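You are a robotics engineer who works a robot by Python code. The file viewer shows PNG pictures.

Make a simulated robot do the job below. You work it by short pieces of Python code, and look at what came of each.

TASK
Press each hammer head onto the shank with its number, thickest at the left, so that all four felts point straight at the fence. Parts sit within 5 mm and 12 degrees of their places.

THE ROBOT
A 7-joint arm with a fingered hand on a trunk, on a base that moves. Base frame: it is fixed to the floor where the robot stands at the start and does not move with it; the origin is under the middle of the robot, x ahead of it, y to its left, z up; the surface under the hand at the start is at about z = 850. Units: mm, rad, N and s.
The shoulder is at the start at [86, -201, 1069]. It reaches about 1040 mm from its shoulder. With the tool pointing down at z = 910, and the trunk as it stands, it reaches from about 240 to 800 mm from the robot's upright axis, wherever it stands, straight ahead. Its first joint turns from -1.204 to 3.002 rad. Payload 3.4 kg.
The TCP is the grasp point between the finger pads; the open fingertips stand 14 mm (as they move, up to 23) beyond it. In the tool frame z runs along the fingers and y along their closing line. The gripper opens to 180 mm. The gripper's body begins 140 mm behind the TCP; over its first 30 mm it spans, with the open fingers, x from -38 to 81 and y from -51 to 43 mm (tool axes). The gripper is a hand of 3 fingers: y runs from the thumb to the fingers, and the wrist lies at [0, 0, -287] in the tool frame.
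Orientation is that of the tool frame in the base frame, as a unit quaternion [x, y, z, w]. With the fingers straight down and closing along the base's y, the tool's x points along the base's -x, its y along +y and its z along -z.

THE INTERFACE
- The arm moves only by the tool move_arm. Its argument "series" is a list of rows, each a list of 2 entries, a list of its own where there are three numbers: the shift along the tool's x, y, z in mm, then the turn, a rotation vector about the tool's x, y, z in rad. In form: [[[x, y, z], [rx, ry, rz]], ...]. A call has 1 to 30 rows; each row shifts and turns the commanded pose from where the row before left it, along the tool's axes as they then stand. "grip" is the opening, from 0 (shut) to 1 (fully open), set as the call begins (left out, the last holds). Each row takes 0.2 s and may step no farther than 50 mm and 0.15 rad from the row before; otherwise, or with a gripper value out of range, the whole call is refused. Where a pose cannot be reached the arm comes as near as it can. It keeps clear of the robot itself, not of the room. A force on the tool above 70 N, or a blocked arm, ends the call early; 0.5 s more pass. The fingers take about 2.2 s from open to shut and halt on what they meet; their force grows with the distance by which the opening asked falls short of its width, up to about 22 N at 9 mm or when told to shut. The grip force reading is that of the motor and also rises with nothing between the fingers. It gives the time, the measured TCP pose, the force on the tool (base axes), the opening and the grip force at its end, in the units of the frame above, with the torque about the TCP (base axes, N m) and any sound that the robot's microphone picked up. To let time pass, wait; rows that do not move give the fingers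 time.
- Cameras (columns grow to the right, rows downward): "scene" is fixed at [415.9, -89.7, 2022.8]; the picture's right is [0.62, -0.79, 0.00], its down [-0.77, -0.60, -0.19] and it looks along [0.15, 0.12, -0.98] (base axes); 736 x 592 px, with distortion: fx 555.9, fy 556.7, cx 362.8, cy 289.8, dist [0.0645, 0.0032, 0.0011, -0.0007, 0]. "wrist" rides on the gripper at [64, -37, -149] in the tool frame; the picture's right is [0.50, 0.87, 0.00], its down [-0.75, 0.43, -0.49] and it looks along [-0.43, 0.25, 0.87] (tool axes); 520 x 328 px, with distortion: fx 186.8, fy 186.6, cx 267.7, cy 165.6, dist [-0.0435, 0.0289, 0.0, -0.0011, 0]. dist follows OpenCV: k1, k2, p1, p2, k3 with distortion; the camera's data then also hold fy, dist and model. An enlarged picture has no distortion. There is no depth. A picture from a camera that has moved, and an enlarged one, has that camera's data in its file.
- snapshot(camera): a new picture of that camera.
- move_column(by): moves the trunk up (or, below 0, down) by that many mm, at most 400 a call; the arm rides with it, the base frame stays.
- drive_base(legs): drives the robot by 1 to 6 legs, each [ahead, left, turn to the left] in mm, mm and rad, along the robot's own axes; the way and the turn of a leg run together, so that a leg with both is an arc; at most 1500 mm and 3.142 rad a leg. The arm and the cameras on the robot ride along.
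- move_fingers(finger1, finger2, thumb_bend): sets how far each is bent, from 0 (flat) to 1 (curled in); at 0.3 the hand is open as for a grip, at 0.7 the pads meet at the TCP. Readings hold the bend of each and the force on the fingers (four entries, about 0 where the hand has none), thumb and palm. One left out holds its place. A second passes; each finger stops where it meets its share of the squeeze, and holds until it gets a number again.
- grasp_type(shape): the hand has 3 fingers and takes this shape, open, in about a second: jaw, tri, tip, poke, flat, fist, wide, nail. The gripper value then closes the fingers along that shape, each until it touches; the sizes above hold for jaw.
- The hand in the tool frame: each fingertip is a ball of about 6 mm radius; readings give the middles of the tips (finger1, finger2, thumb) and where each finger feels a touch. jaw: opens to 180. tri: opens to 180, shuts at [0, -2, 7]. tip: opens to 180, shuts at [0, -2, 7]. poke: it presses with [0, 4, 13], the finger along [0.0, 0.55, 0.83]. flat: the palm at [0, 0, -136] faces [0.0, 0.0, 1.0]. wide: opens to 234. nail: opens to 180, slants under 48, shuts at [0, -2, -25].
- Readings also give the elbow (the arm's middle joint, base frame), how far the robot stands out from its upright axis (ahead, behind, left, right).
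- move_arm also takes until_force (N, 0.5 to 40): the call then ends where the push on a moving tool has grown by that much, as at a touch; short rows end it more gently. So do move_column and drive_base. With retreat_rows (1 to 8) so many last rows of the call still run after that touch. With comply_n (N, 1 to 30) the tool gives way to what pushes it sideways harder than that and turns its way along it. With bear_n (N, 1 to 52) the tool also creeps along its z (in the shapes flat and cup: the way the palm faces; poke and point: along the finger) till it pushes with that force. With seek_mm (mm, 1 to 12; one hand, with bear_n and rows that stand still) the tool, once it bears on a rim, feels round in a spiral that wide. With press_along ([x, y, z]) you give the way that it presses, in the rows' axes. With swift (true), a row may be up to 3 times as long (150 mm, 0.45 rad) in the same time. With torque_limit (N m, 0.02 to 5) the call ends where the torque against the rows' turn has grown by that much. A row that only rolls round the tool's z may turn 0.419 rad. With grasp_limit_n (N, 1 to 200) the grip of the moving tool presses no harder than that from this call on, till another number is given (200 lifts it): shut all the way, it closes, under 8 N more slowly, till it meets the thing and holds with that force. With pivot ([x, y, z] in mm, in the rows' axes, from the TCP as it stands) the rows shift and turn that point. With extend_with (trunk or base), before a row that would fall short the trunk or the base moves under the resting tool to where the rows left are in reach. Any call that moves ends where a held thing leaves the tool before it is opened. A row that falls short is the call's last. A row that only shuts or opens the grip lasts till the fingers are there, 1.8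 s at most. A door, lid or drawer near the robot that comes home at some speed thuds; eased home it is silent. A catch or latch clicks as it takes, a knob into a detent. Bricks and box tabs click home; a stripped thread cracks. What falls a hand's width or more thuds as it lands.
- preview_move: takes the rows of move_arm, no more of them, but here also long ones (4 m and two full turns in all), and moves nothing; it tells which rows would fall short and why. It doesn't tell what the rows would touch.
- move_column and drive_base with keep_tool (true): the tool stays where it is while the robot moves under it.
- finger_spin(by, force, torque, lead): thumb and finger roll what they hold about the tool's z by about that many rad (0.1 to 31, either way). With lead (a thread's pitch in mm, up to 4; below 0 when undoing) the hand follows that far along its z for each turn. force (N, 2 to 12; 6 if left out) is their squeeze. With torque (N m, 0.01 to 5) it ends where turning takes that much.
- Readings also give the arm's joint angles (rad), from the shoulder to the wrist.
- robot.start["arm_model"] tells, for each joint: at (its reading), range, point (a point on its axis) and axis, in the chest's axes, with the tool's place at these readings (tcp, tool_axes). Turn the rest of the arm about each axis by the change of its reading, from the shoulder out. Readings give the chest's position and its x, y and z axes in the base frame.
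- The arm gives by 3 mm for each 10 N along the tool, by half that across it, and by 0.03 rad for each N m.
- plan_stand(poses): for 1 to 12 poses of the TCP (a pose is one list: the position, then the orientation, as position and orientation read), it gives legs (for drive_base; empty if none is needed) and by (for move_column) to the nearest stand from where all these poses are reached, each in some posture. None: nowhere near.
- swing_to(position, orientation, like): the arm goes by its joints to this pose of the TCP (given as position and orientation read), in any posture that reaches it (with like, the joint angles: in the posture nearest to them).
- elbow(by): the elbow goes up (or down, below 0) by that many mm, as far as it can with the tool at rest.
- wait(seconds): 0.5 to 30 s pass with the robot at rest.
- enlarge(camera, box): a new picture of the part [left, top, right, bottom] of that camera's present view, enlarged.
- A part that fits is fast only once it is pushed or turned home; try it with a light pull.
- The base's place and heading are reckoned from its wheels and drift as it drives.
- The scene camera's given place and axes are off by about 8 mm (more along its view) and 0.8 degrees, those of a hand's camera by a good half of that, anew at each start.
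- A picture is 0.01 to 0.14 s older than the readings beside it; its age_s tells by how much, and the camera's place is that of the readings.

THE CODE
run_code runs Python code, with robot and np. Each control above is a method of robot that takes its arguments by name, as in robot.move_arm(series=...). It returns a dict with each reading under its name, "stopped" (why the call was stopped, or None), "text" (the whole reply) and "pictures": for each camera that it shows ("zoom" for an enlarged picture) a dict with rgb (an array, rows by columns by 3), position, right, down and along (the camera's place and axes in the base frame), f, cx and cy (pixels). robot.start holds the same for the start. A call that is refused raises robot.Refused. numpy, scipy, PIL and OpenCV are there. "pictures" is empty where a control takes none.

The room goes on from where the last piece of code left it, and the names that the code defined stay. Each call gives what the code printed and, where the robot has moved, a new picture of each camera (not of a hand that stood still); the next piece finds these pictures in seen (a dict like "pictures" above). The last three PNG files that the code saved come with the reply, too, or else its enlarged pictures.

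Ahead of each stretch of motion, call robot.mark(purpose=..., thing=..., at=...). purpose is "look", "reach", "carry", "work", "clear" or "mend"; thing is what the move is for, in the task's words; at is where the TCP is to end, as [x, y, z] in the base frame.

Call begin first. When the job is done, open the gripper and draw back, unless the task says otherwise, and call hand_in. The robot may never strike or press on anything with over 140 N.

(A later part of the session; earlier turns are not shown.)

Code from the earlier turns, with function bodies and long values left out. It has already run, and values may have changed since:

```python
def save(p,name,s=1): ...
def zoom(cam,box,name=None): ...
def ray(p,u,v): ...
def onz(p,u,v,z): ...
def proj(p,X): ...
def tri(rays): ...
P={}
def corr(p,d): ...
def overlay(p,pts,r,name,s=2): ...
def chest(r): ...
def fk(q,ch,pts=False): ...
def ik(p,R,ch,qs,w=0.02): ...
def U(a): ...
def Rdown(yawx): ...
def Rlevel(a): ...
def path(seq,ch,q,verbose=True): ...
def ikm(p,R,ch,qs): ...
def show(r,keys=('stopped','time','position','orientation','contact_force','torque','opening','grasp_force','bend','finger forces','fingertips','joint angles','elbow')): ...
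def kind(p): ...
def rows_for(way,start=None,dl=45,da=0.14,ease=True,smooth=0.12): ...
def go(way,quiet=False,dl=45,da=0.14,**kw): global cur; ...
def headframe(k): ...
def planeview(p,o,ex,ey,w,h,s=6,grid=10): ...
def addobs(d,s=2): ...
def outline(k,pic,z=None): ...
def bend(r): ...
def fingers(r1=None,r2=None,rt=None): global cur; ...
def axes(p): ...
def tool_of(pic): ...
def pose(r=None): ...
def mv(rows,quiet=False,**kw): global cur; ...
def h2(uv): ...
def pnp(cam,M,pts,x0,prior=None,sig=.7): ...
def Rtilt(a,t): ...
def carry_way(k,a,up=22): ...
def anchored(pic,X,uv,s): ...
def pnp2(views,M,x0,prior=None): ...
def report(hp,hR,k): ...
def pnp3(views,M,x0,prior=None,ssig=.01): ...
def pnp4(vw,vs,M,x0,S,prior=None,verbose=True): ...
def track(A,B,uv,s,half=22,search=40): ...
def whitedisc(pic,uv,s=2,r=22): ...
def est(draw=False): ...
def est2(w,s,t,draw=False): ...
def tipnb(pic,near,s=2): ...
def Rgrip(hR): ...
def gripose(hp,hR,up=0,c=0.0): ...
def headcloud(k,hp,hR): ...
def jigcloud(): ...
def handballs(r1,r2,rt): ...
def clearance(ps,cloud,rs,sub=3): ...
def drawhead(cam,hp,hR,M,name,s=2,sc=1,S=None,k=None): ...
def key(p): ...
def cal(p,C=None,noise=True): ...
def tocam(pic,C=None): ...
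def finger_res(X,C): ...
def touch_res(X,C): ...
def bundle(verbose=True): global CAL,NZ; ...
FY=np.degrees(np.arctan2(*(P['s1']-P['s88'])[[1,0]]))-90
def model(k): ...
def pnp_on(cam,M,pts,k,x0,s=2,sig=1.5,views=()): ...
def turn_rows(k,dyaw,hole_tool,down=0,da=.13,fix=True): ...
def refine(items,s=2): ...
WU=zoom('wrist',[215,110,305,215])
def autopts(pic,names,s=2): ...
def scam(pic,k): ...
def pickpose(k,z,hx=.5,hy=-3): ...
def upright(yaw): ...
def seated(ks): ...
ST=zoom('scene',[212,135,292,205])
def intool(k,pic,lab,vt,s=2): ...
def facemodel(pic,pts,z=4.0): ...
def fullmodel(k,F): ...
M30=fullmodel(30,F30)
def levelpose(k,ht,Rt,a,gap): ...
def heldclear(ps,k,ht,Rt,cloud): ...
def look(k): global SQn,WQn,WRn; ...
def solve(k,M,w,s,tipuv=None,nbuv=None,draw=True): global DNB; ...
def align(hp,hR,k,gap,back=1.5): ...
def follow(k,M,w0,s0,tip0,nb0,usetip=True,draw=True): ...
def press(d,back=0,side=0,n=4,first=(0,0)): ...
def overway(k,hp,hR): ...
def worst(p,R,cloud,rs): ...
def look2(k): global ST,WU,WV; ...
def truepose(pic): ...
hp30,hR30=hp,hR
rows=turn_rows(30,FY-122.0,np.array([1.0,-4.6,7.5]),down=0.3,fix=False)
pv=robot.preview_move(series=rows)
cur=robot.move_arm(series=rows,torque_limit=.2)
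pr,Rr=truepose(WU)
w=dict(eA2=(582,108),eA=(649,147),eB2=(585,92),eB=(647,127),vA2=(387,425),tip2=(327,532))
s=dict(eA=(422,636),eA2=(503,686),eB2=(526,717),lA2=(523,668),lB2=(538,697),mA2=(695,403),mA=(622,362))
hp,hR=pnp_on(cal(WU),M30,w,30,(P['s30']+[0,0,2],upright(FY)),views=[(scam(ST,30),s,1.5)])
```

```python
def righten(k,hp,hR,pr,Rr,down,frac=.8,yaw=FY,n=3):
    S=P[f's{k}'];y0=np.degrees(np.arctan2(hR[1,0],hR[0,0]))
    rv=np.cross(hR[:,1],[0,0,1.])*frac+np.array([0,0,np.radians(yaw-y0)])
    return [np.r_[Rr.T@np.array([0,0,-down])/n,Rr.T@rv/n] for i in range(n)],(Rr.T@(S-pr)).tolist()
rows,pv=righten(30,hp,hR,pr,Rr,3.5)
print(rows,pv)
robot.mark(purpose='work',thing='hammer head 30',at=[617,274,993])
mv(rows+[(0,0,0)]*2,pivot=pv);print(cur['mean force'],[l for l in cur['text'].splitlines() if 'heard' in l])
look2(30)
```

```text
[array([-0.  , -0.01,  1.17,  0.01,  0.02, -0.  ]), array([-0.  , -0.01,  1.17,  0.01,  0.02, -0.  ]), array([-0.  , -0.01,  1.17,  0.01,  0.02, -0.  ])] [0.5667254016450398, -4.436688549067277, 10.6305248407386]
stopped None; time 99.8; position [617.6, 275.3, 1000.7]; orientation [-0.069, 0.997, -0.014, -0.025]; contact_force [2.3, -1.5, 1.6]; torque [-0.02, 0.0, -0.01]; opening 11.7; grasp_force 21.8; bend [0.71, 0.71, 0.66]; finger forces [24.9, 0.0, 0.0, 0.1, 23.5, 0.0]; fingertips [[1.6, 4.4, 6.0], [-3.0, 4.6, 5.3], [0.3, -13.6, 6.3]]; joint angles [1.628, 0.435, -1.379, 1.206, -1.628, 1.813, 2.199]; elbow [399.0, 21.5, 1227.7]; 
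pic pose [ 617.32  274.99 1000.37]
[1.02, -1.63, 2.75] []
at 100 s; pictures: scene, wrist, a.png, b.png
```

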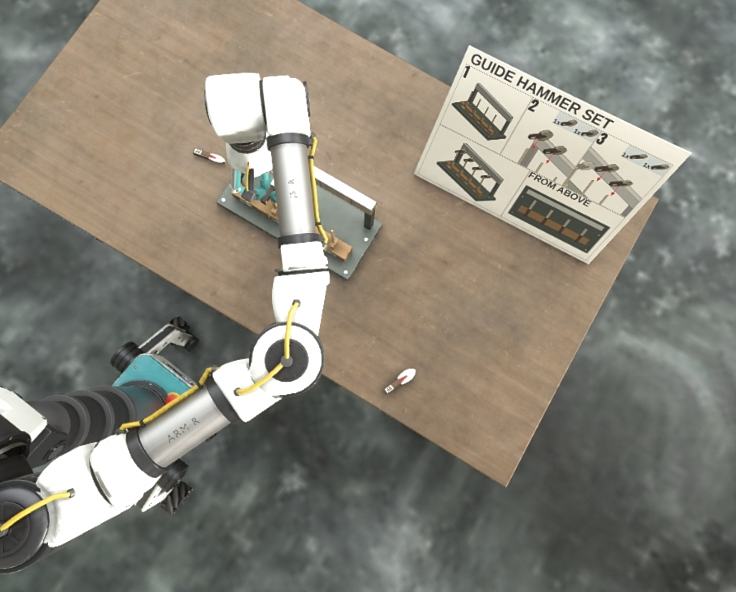

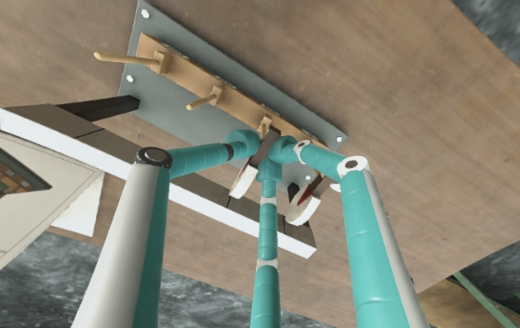

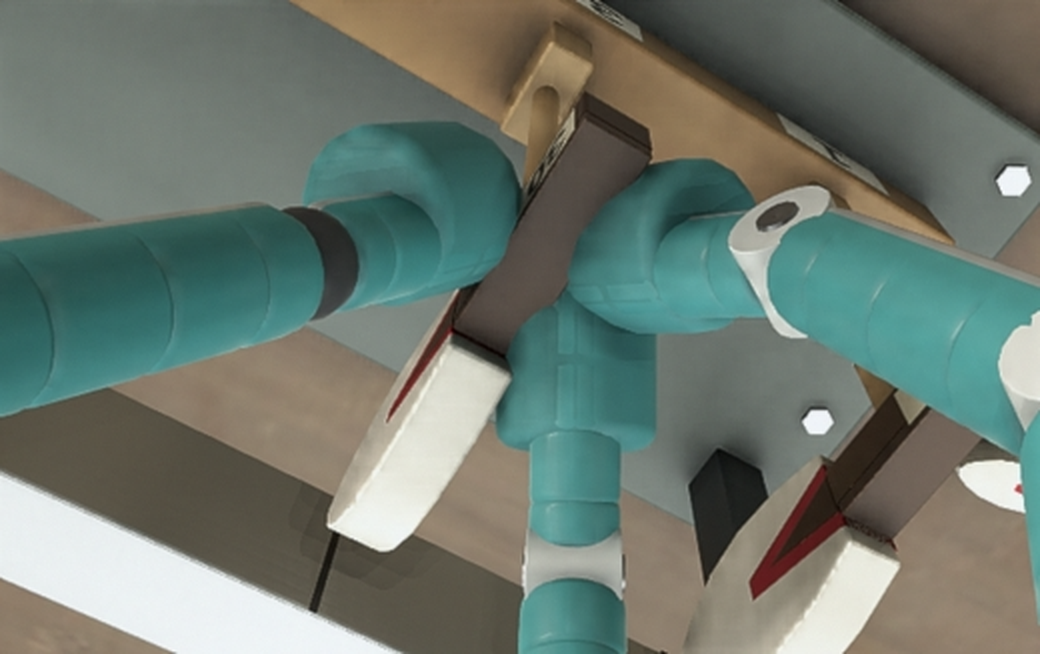

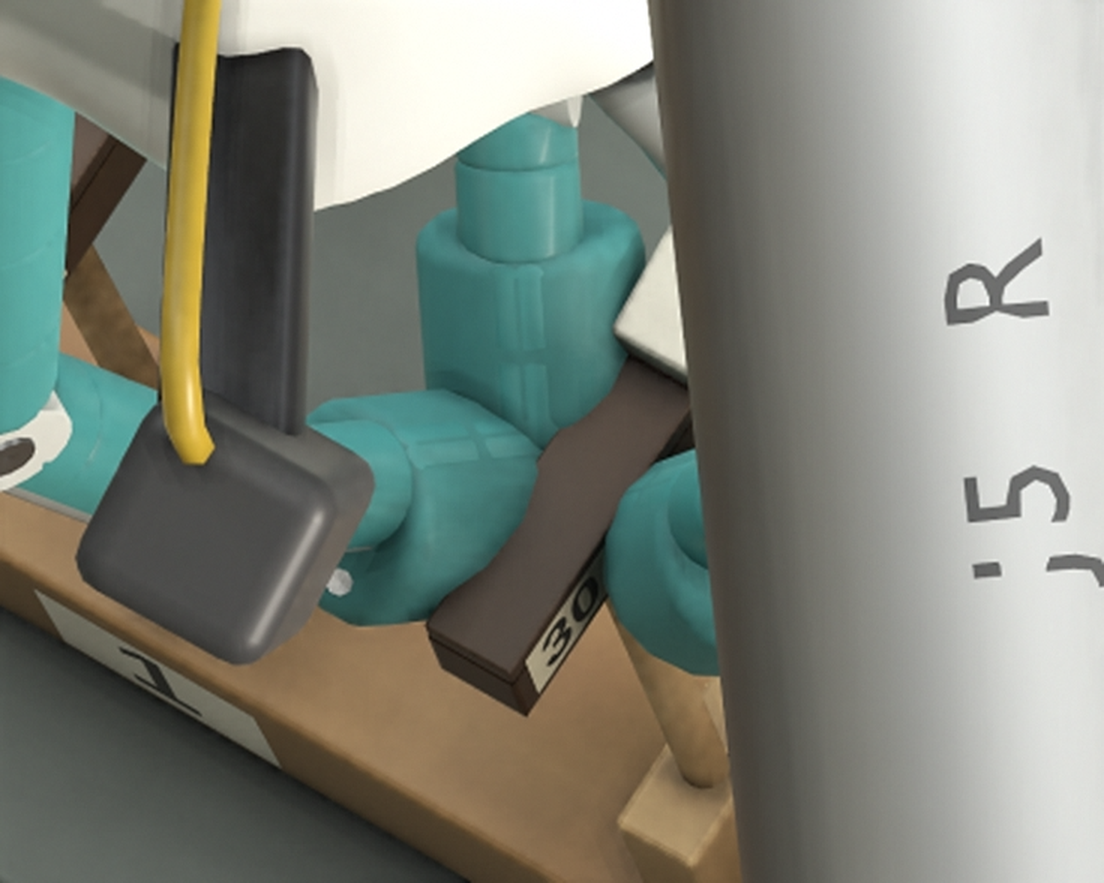

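```python
refine([(WU,'b30',544,96),(WU,'boltFL',1012,180),(WU,'boltBL',816,420),(WU,'m30top',314,612)])
pr,Rr=truepose(WU)
w=dict(eA2=(582,111),eA=(649,151),eB2=(585,92),eB=(647,127),vA2=(388,420),tip2=(328,526))
s=dict(eA=(427,625),eA2=(508,675),eB2=(528,715),lA2=(527,661),lB2=(540,695))
hp,hR=pnp_on(cal(WU),M30,w,30,(P['s30']+[0,0,2],upright(FY)),views=[(scam(ST,30),s,1.5)])
print(pr,'head in tool',Rr.T@(hp-pr),'tip in tool',Rr.T@(P['s30']-pr))
drawhead(cal(WU),hp,hR,M30,'a.png',2,1,P['s30'],30);drawhead(scam(ST,30),hp,hR,M30,'b.png',1.5,1,P['s30'],30)
```

```text
pose fix [-0.52 -0.57 -0.12  0.12  0.02 -0.07] res mm [ 0.2  0.2  0.1 -0.3 -0.1  0.4 -0.3 -0.4]
pos [616.27 269.78 996.22] +- [0.19 0.22 0.84] rot+- [0.93 0.68 0.29] rms 1.58 off [0.21 0.3 ]
yaw 7.2 lean: to thumb side 0.8, to tail -0.4; depth 1.3
[ 616.8   274.66 1000.33] head in tool [ 0.97 -4.66  4.28] tip in tool [ 0.99 -4.77  8.85]
at 100 s; pictures: a.png, b.png
```

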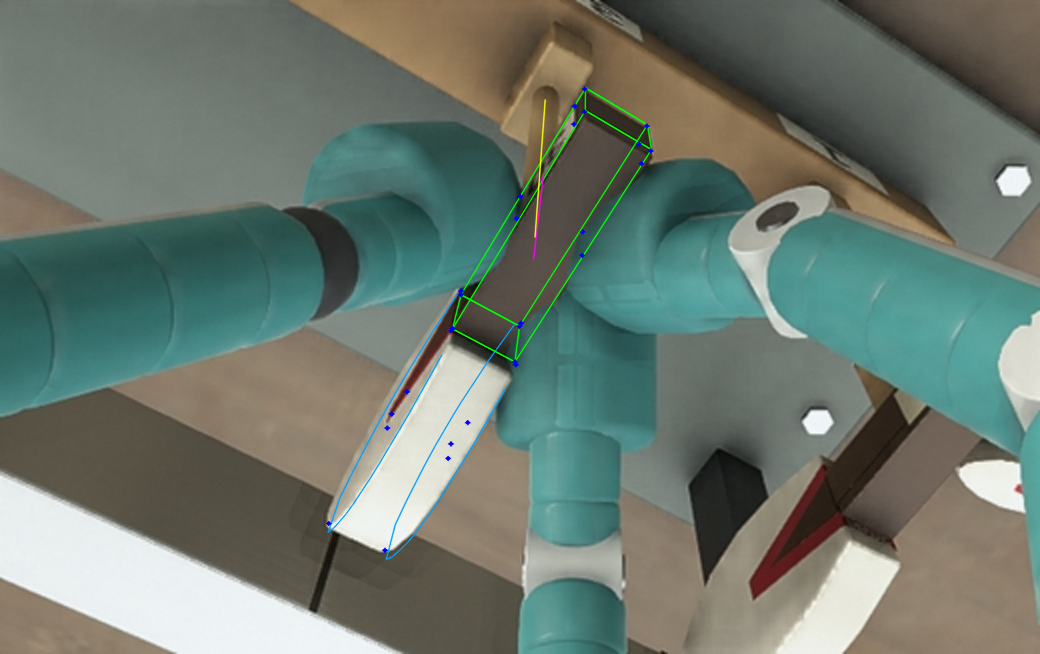

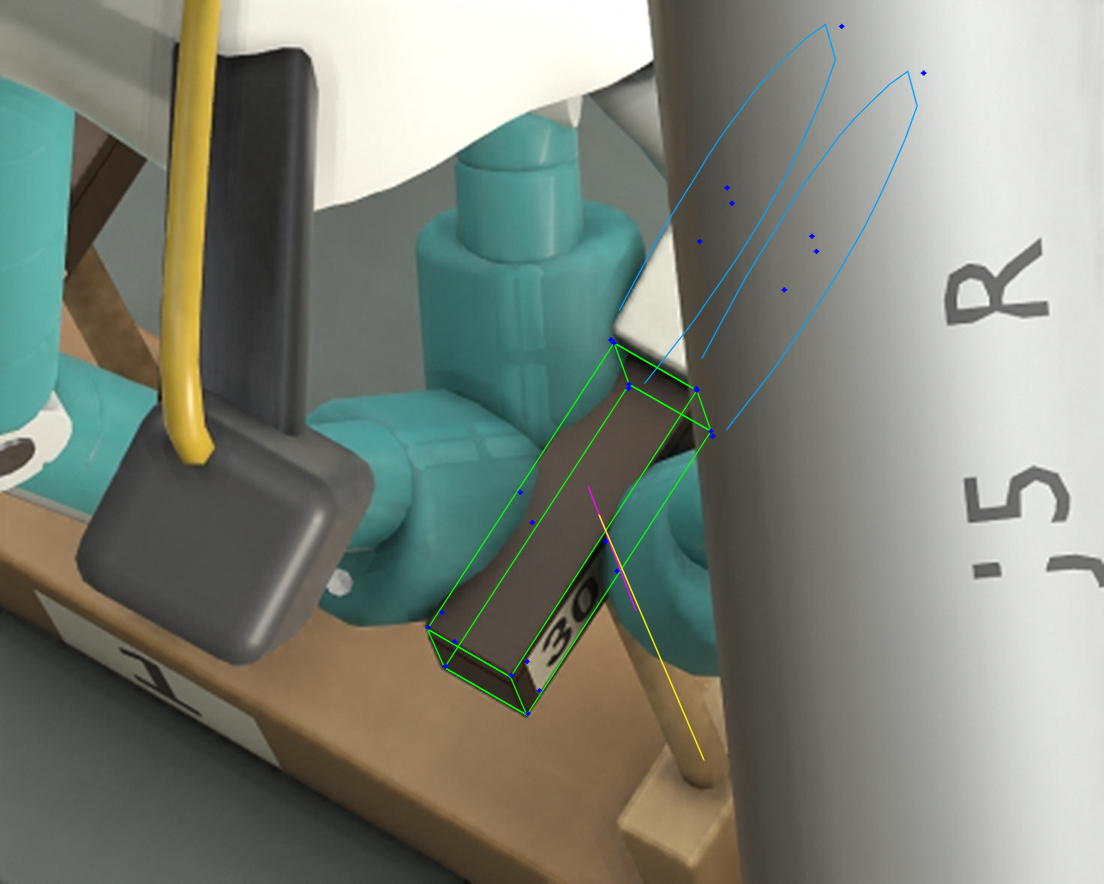

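```python
mv([(0,0,0)]*5,bear_n=18,seek_mm=1.5,press_along=(Rr.T@np.array([0,0,-1.])).tolist(),quiet=True);print(cur['text'])
look2(30)
```

```text
time: 116.7
position: [620.2, 277.8, 996.6]
orientation: [-0.071, 0.996, -0.042, -0.03]
contact_force: [-3.3, -0.7, 4.1]
mean force: [-0.46, 0.08, 6.01]
torque: [0.01, 0.03, -0.05]
opening: 12.2
grasp_force: 22.2
shape: jaw
bend: [0.71, 0.71, 0.66]
finger forces: [34.9, 0.0, 0.0, 0.0, 24.4, 0.1]
fingertips: [[1.6, 4.4, 6.0], [-2.5, 3.7, 3.5], [0.3, -13.6, 6.3]]
touch: [[0.9, 2.4, 7.1], -, [-0.6, -10.0, 5.9]]
joint angles: [1.639, 0.398, -1.405, 1.173, -1.655, 1.838, 2.196]
elbow: [403.8, 33.0, 1233.6]
joints allow a turn about the tool's z of: [0.873, -5.061]
the tool went since the first touch: [1.3, 0.7, -2.9]
trunk travel left (down, up): [-326.0, 216.0]
robot x, y, heading: [-0.1, 356.8, 0.001]
stands out: [731.0, 260.0, 259.0, 404.0]
chest position: [20.3, 353.3, 1220.7]
chest axes: [[0.9985, 0.0007, -0.0539], [-0.0005, 1.0, 0.0033], [0.0539, -0.0033, 0.9985]]
at 117 s; pictures: scene, wrist, a.png, b.png
```

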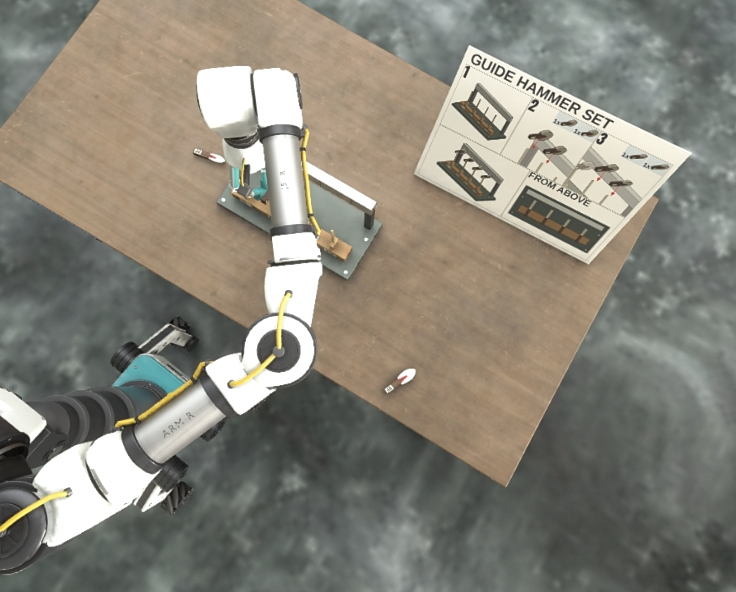

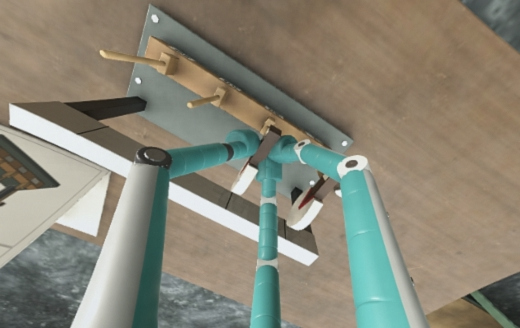

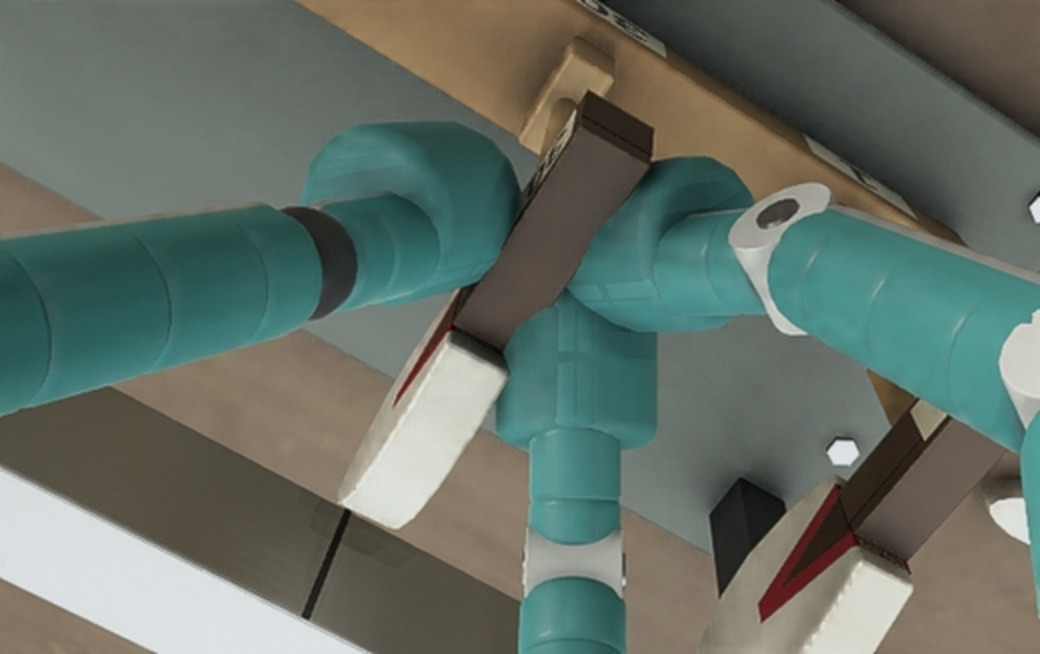

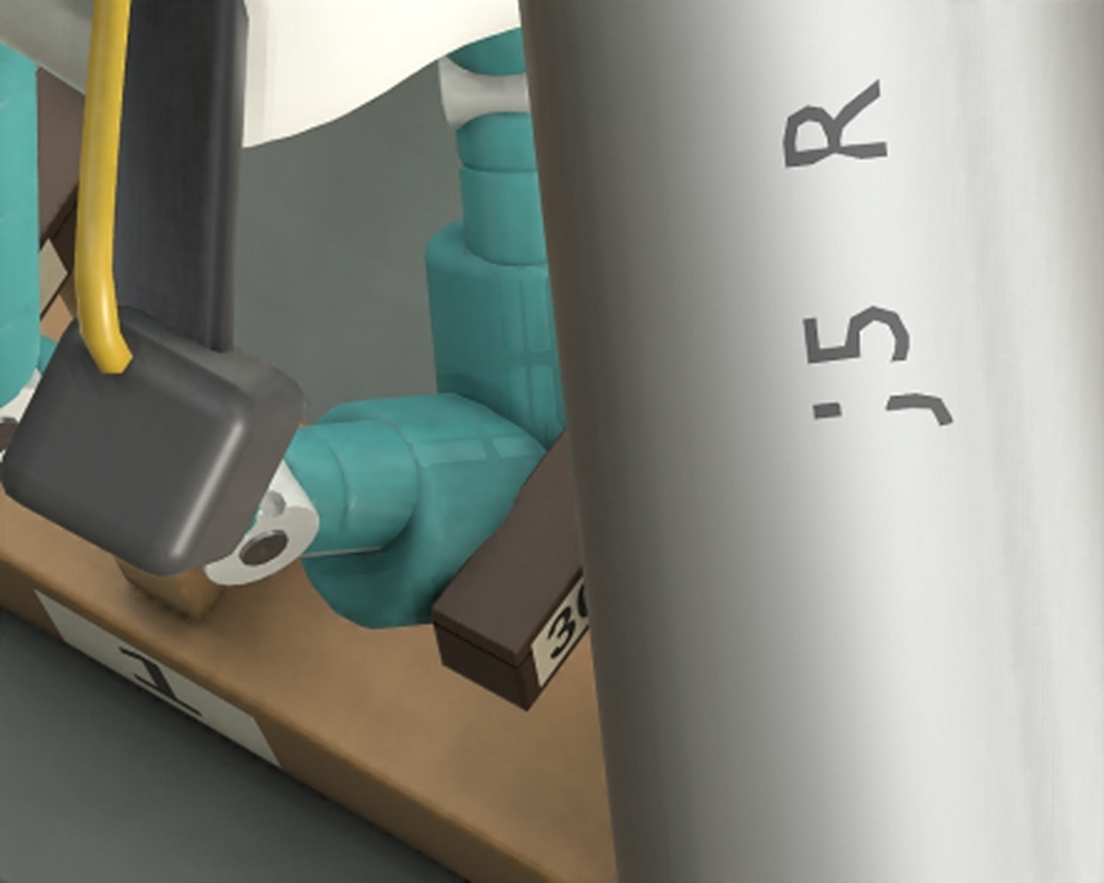

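```python
WV=zoom('wrist',[120,10,260,130]);save(WV,'c.png',2)
refine([(WU,'boltBL',842,450),(WU,'m30top',305,617),(WU,'m30bot',347,511)] if 'm30bot' in P else [(WU,'boltBL',842,450),(WU,'m30top',305,617)])
pr,Rr=truepose(WU)
w=dict(eA2=(579,124),eA=(651,162),eB2=(587,90),eB=(654,127),vA2=(395,404),tip2=(338,500))
s=dict(eA=(433,605),eA2=(522,655),eB2=(528,711),eB=(443,662),lA2=(533,645),lB2=(542,688))
hp,hR=pnp_on(cal(WU),M30,w,30,(P['s30']+[0,0,2],upright(FY)),views=[(scam(ST,30),s,1.5)])
print(pr,'head in tool',Rr.T@(hp-pr),'tip in tool',Rr.T@(P['s30']-pr))
drawhead(cal(WU),hp,hR,M30,'a.png',2,1,P['s30'],30);drawhead(scam(ST,30),hp,hR,M30,'b.png',1.5,1,P['s30'],30)
```

```text
pose fix [ 0.31  0.27 -0.61  0.05 -0.05 -0.06] res mm [-0.1  0.2  0.1 -0.2]
pos [617.37 270.26 992.58] +- [0.24 0.28 1.03] rot+- [0.87 0.74 0.43] rms 2.2 off [0.81 0.62]
yaw 6.8 lean: to thumb side -1.1, to tail -8.8; depth 4.9
[618.39 275.52 996.65] head in tool [ 1.48 -4.72  4.56] tip in tool [ 2.83 -5.19  5.61]
at 117 s; pictures: c.png, a.png, b.png
```

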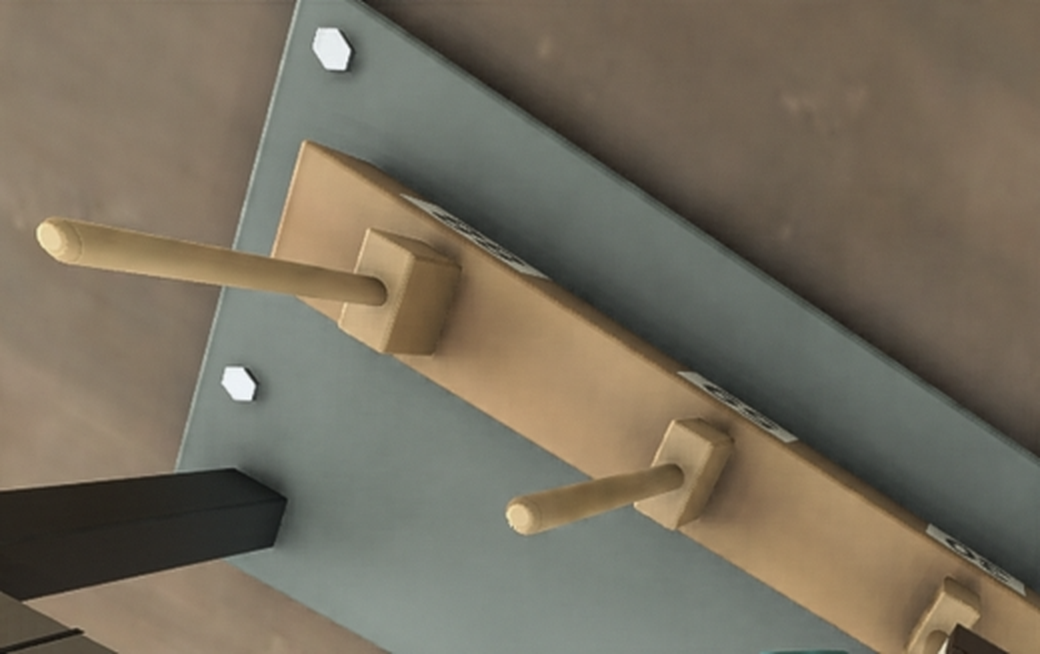

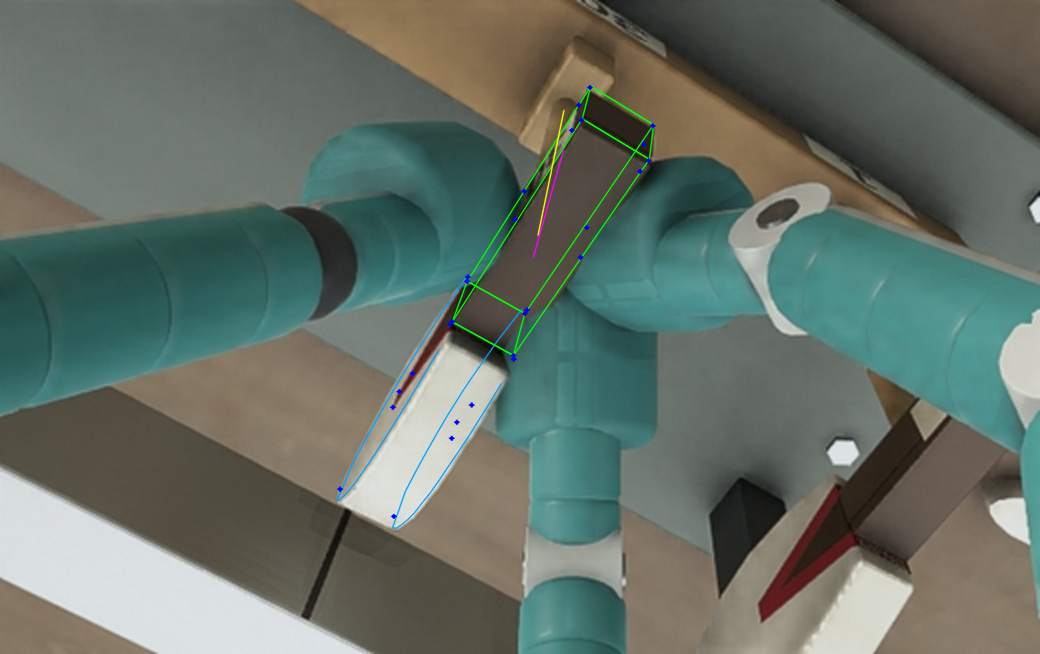

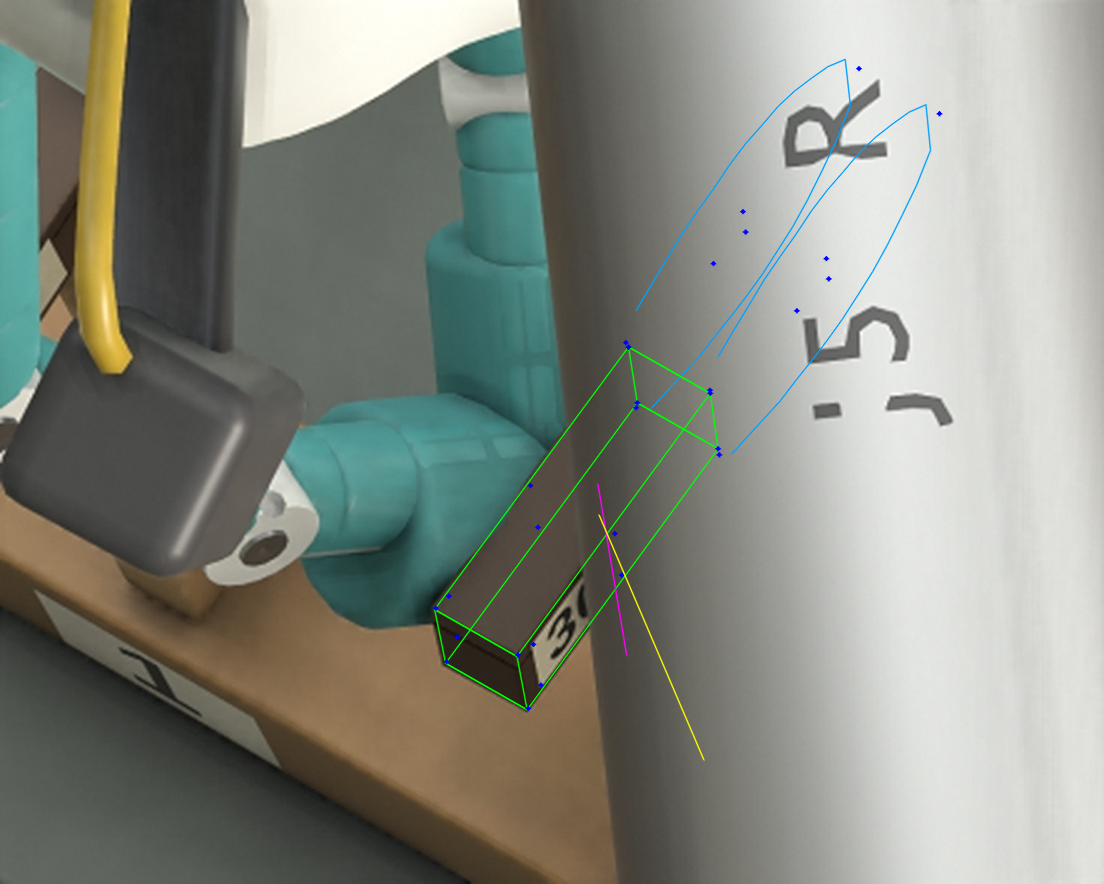

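```python
robot.mark(purpose='mend',thing='hammer head 30',at=[617,274,996])
rows,pv=righten(30,hp,hR,pr,Rr,0,frac=1.0,n=4)
for r in rows: r[3]+=-np.radians(1.0)/4*np.sign(-r[3]) if abs(r[3])>1e-9 else 0
print(np.degrees(np.sum(rows,axis=0)[3:]),pv)
pv=[2.0,-5.0,7.0]
mv(rows+[(0,0,0)]*2,pivot=pv);print(cur['mean force'],[l for l in cur['text'].splitlines() if 'heard' in l or 'touch' in l])
look2(30)
```

```text
[-1.89 -8.8   0.84] [2.834714028297099, -5.192236397640678, 5.612217829946046]
stopped None; time 117.9; position [618.4, 274.4, 997.5]; orientation [-0.065, 0.997, -0.022, 0.045]; contact_force [-4.0, -0.6, 2.3]; torque [-0.03, -0.01, -0.03]; opening 12.9; grasp_force 22.2; bend [0.71, 0.71, 0.65]; finger forces [34.2, 0.0, 0.1, 0.0, 24.7, 0.1]; fingertips [[1.6, 4.4, 6.0], [-2.5, 3.7, 3.5], [-0.2, -13.4, 5.2]]; joint angles [1.625, 0.497, -1.379, 1.375, -1.705, 1.731, 2.299]; elbow [388.7, -1.7, 1223.5]; 
pic pose [618.36 275.76 997.28]
[-3.66, 0.47, 2.86] ['touch: [[0.4, 3.1, 7.2], -, [-0.1, -10.8, 5.1]]']
at 118 s; pictures: scene, wrist, a.png, b.png
```

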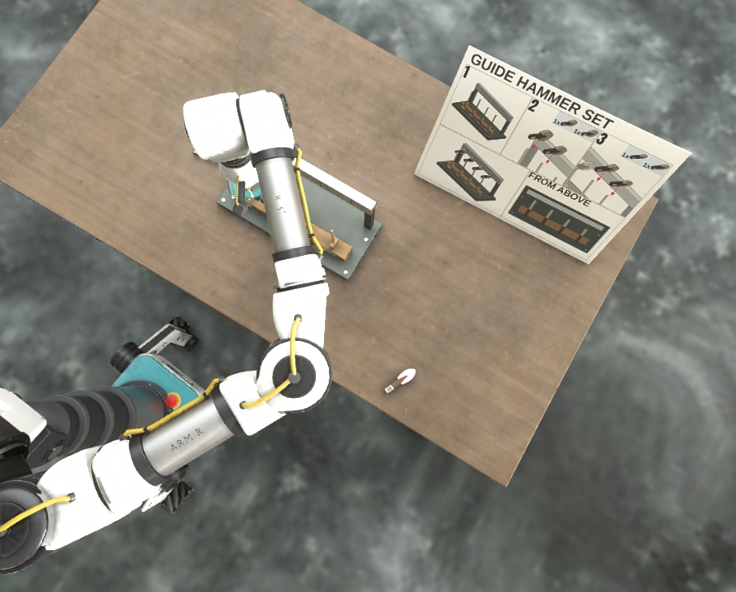

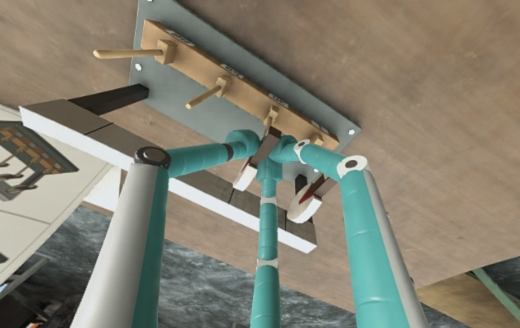

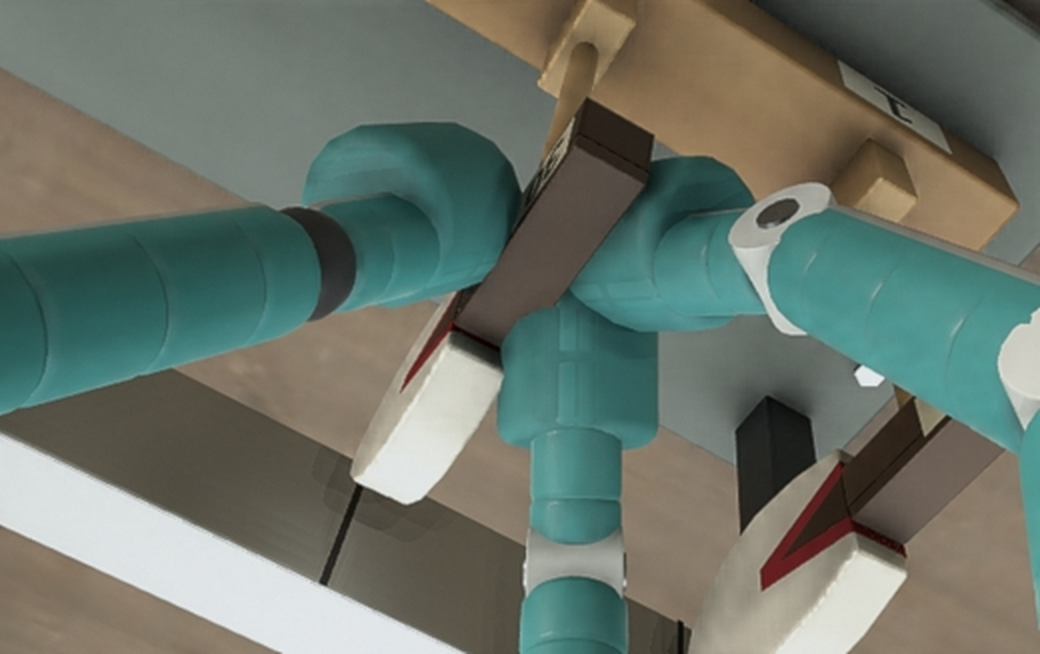

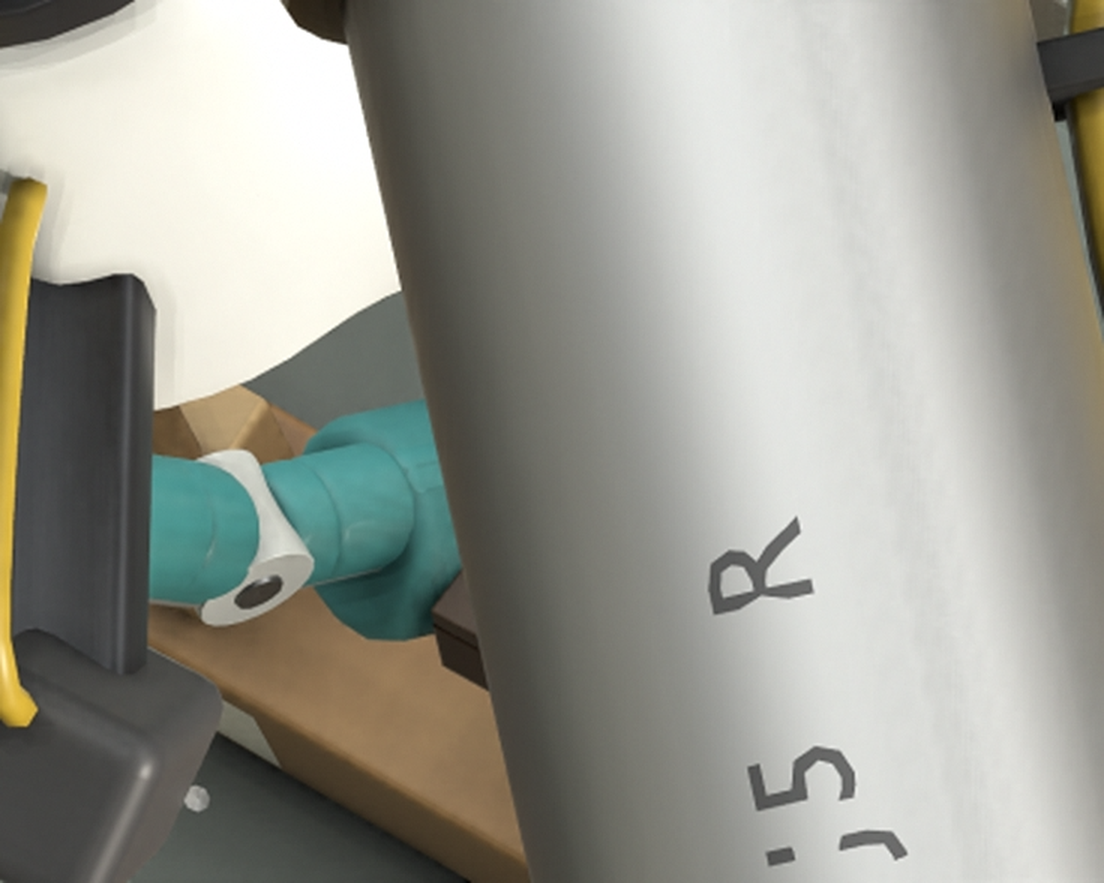

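```python
p,R=pose();v=R.T@(-3.0*U(FY))
mv([v/3]*3+[(0,0,0)]*2);print(cur['mean force'],[l for l in cur['text'].splitlines() if 'heard' in l or 'touch' in l])
look2(30)
```

```text
stopped None; time 119.0; position [616.8, 275.8, 997.8]; orientation [-0.065, 0.997, -0.022, 0.046]; contact_force [0.7, 1.0, 4.6]; torque [0.0, -0.04, 0.06]; opening 12.9; grasp_force 22.3; bend [0.71, 0.71, 0.65]; finger forces [34.3, 0.1, 0.0, 0.0, 24.3, 0.0]; fingertips [[1.6, 4.4, 6.0], [-2.9, 3.7, 3.6], [-0.2, -13.4, 5.2]]; joint angles [1.625, 0.504, -1.377, 1.389, -1.707, 1.73, 2.306]; elbow [391.0, -2.8, 1224.8]; 
pic pose [616.   275.86 996.23]
[1.05, 0.75, 3.43] ['touch: [[0.5, 3.2, 7.4], -, [0.4, -9.9, 5.0]]']
at 119 s; pictures: scene, wrist, a.png, b.png
```

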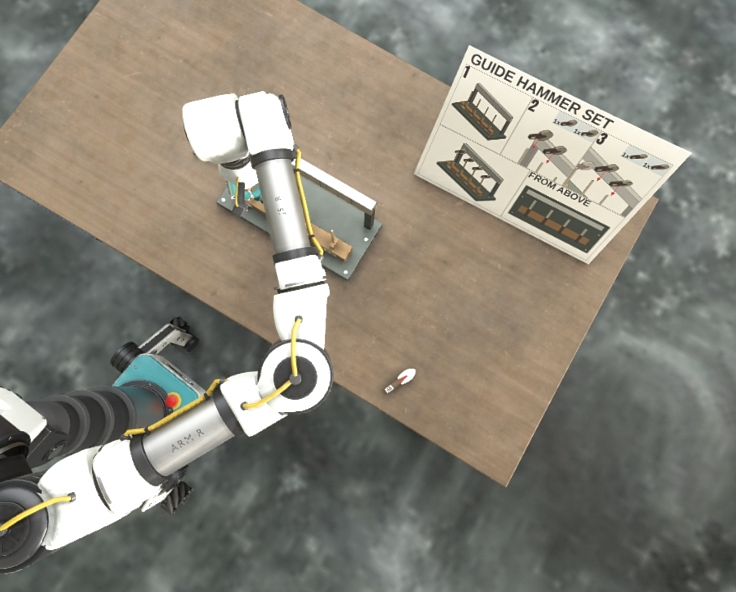

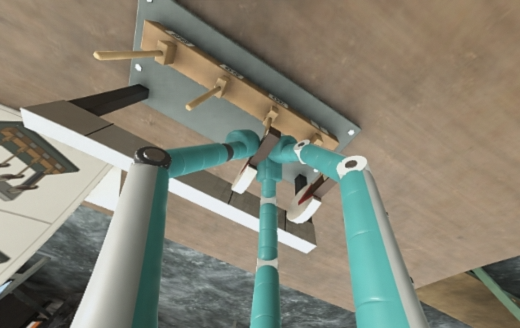

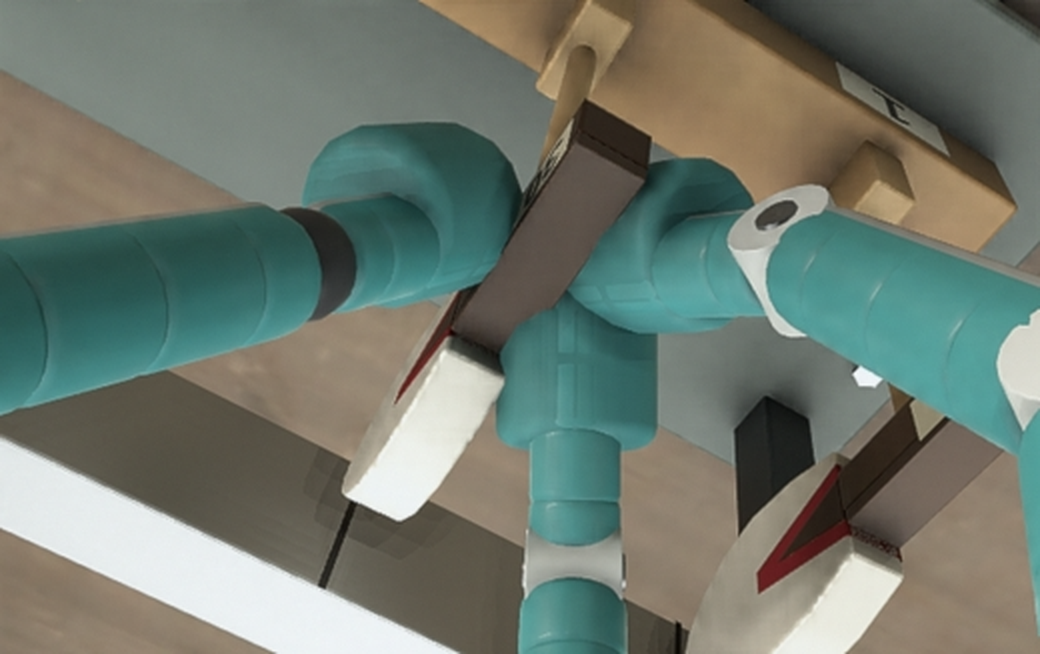

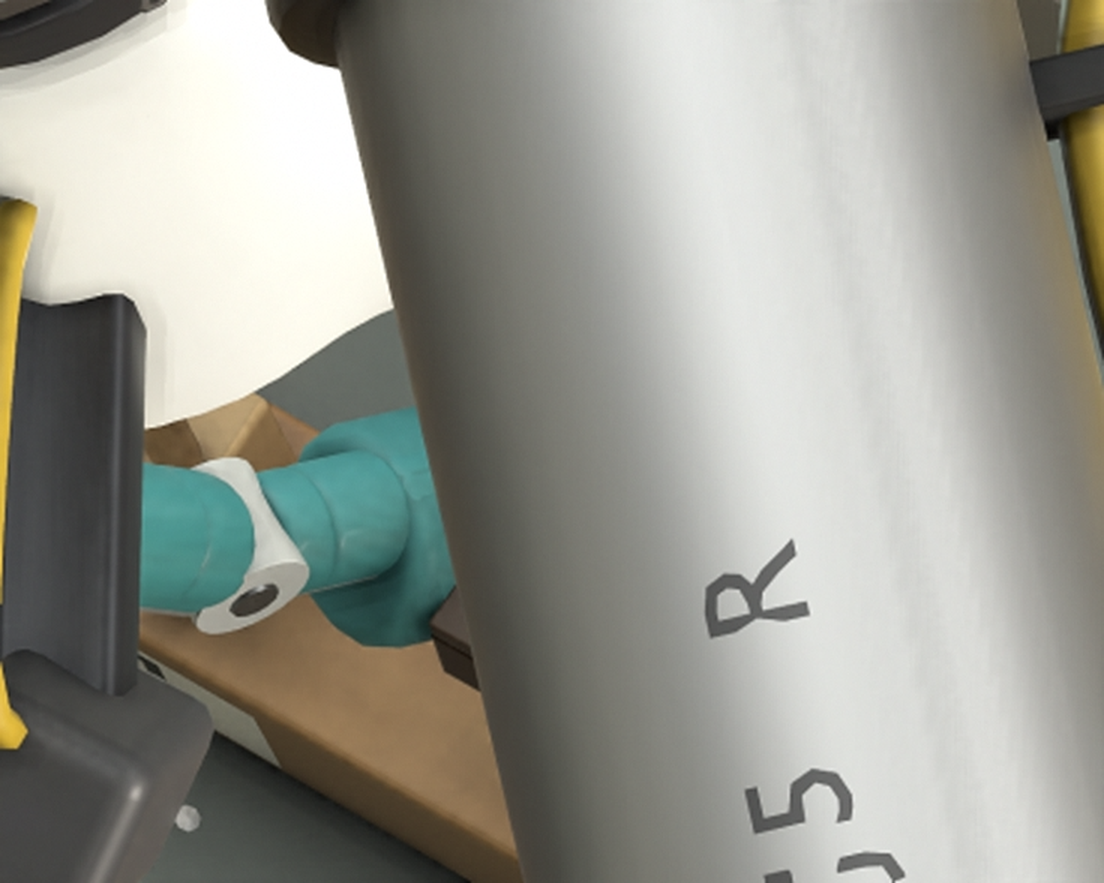

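```python
refine([(WU,'b30',582,52),(WU,'m30top',322,586)])
pr,Rr=truepose(WU)
w=dict(eA2=(577,133),eA=(646,173),eB2=(584,99),eB=(651,138),vA2=(397,401),tip2=(343,491))
s=dict(eA=(430,625),eB=(444,672))
hp,hR=pnp_on(cal(WU),M30,w,30,(P['s30']+[0,0,2],upright(FY)),views=[(scam(ST,30),s,1.5)])
print(pr,'head in tool',Rr.T@(hp-pr),'tip in tool',Rr.T@(P['s30']-pr))
drawhead(cal(WU),hp,hR,M30,'a.png',2,1,P['s30'],30)
```

```text
pose fix [ 1.23 -0.57 -0.34  0.03 -0.04 -0.07] res mm [ 0.1  0.2 -0.2 -0.2]
pos [616.32 269.96 995.2 ] +- [0.25 0.19 0.56] rot+- [1.03 0.41 0.27] rms 2.65 off [0.09 0.36]
yaw 7.5 lean: to thumb side -1.0, to tail -3.4; depth 2.4
[617.38 275.28 995.95] head in tool [ 1.81 -5.09  0.85] tip in tool [ 2.46 -5.32  4.36]
at 119 s; pictures: a.png
```

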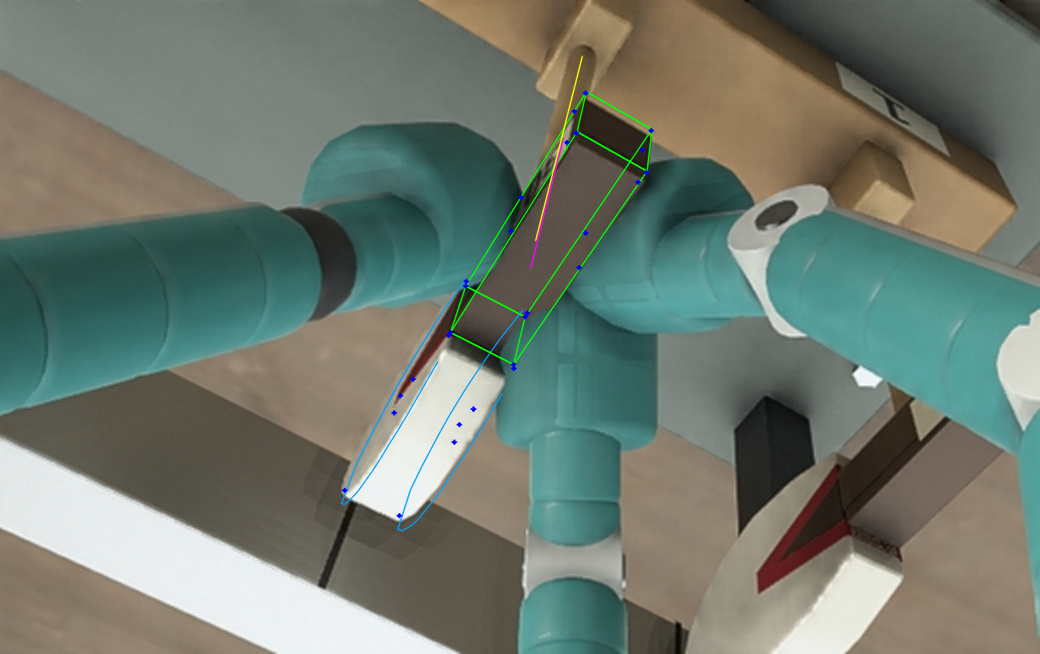

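```python
WX=zoom('wrist',[236,112,296,200]);save(WX,'a.png',3)
WV=zoom('wrist',[80,10,240,130]);save(WV,'b.png',2)
print(WX['rgb'].shape,WX['f'],WU['f'])
```

```text
(327, 520, 3) 691.6 578.8
at 119 s; pictures: a.png, b.png
```

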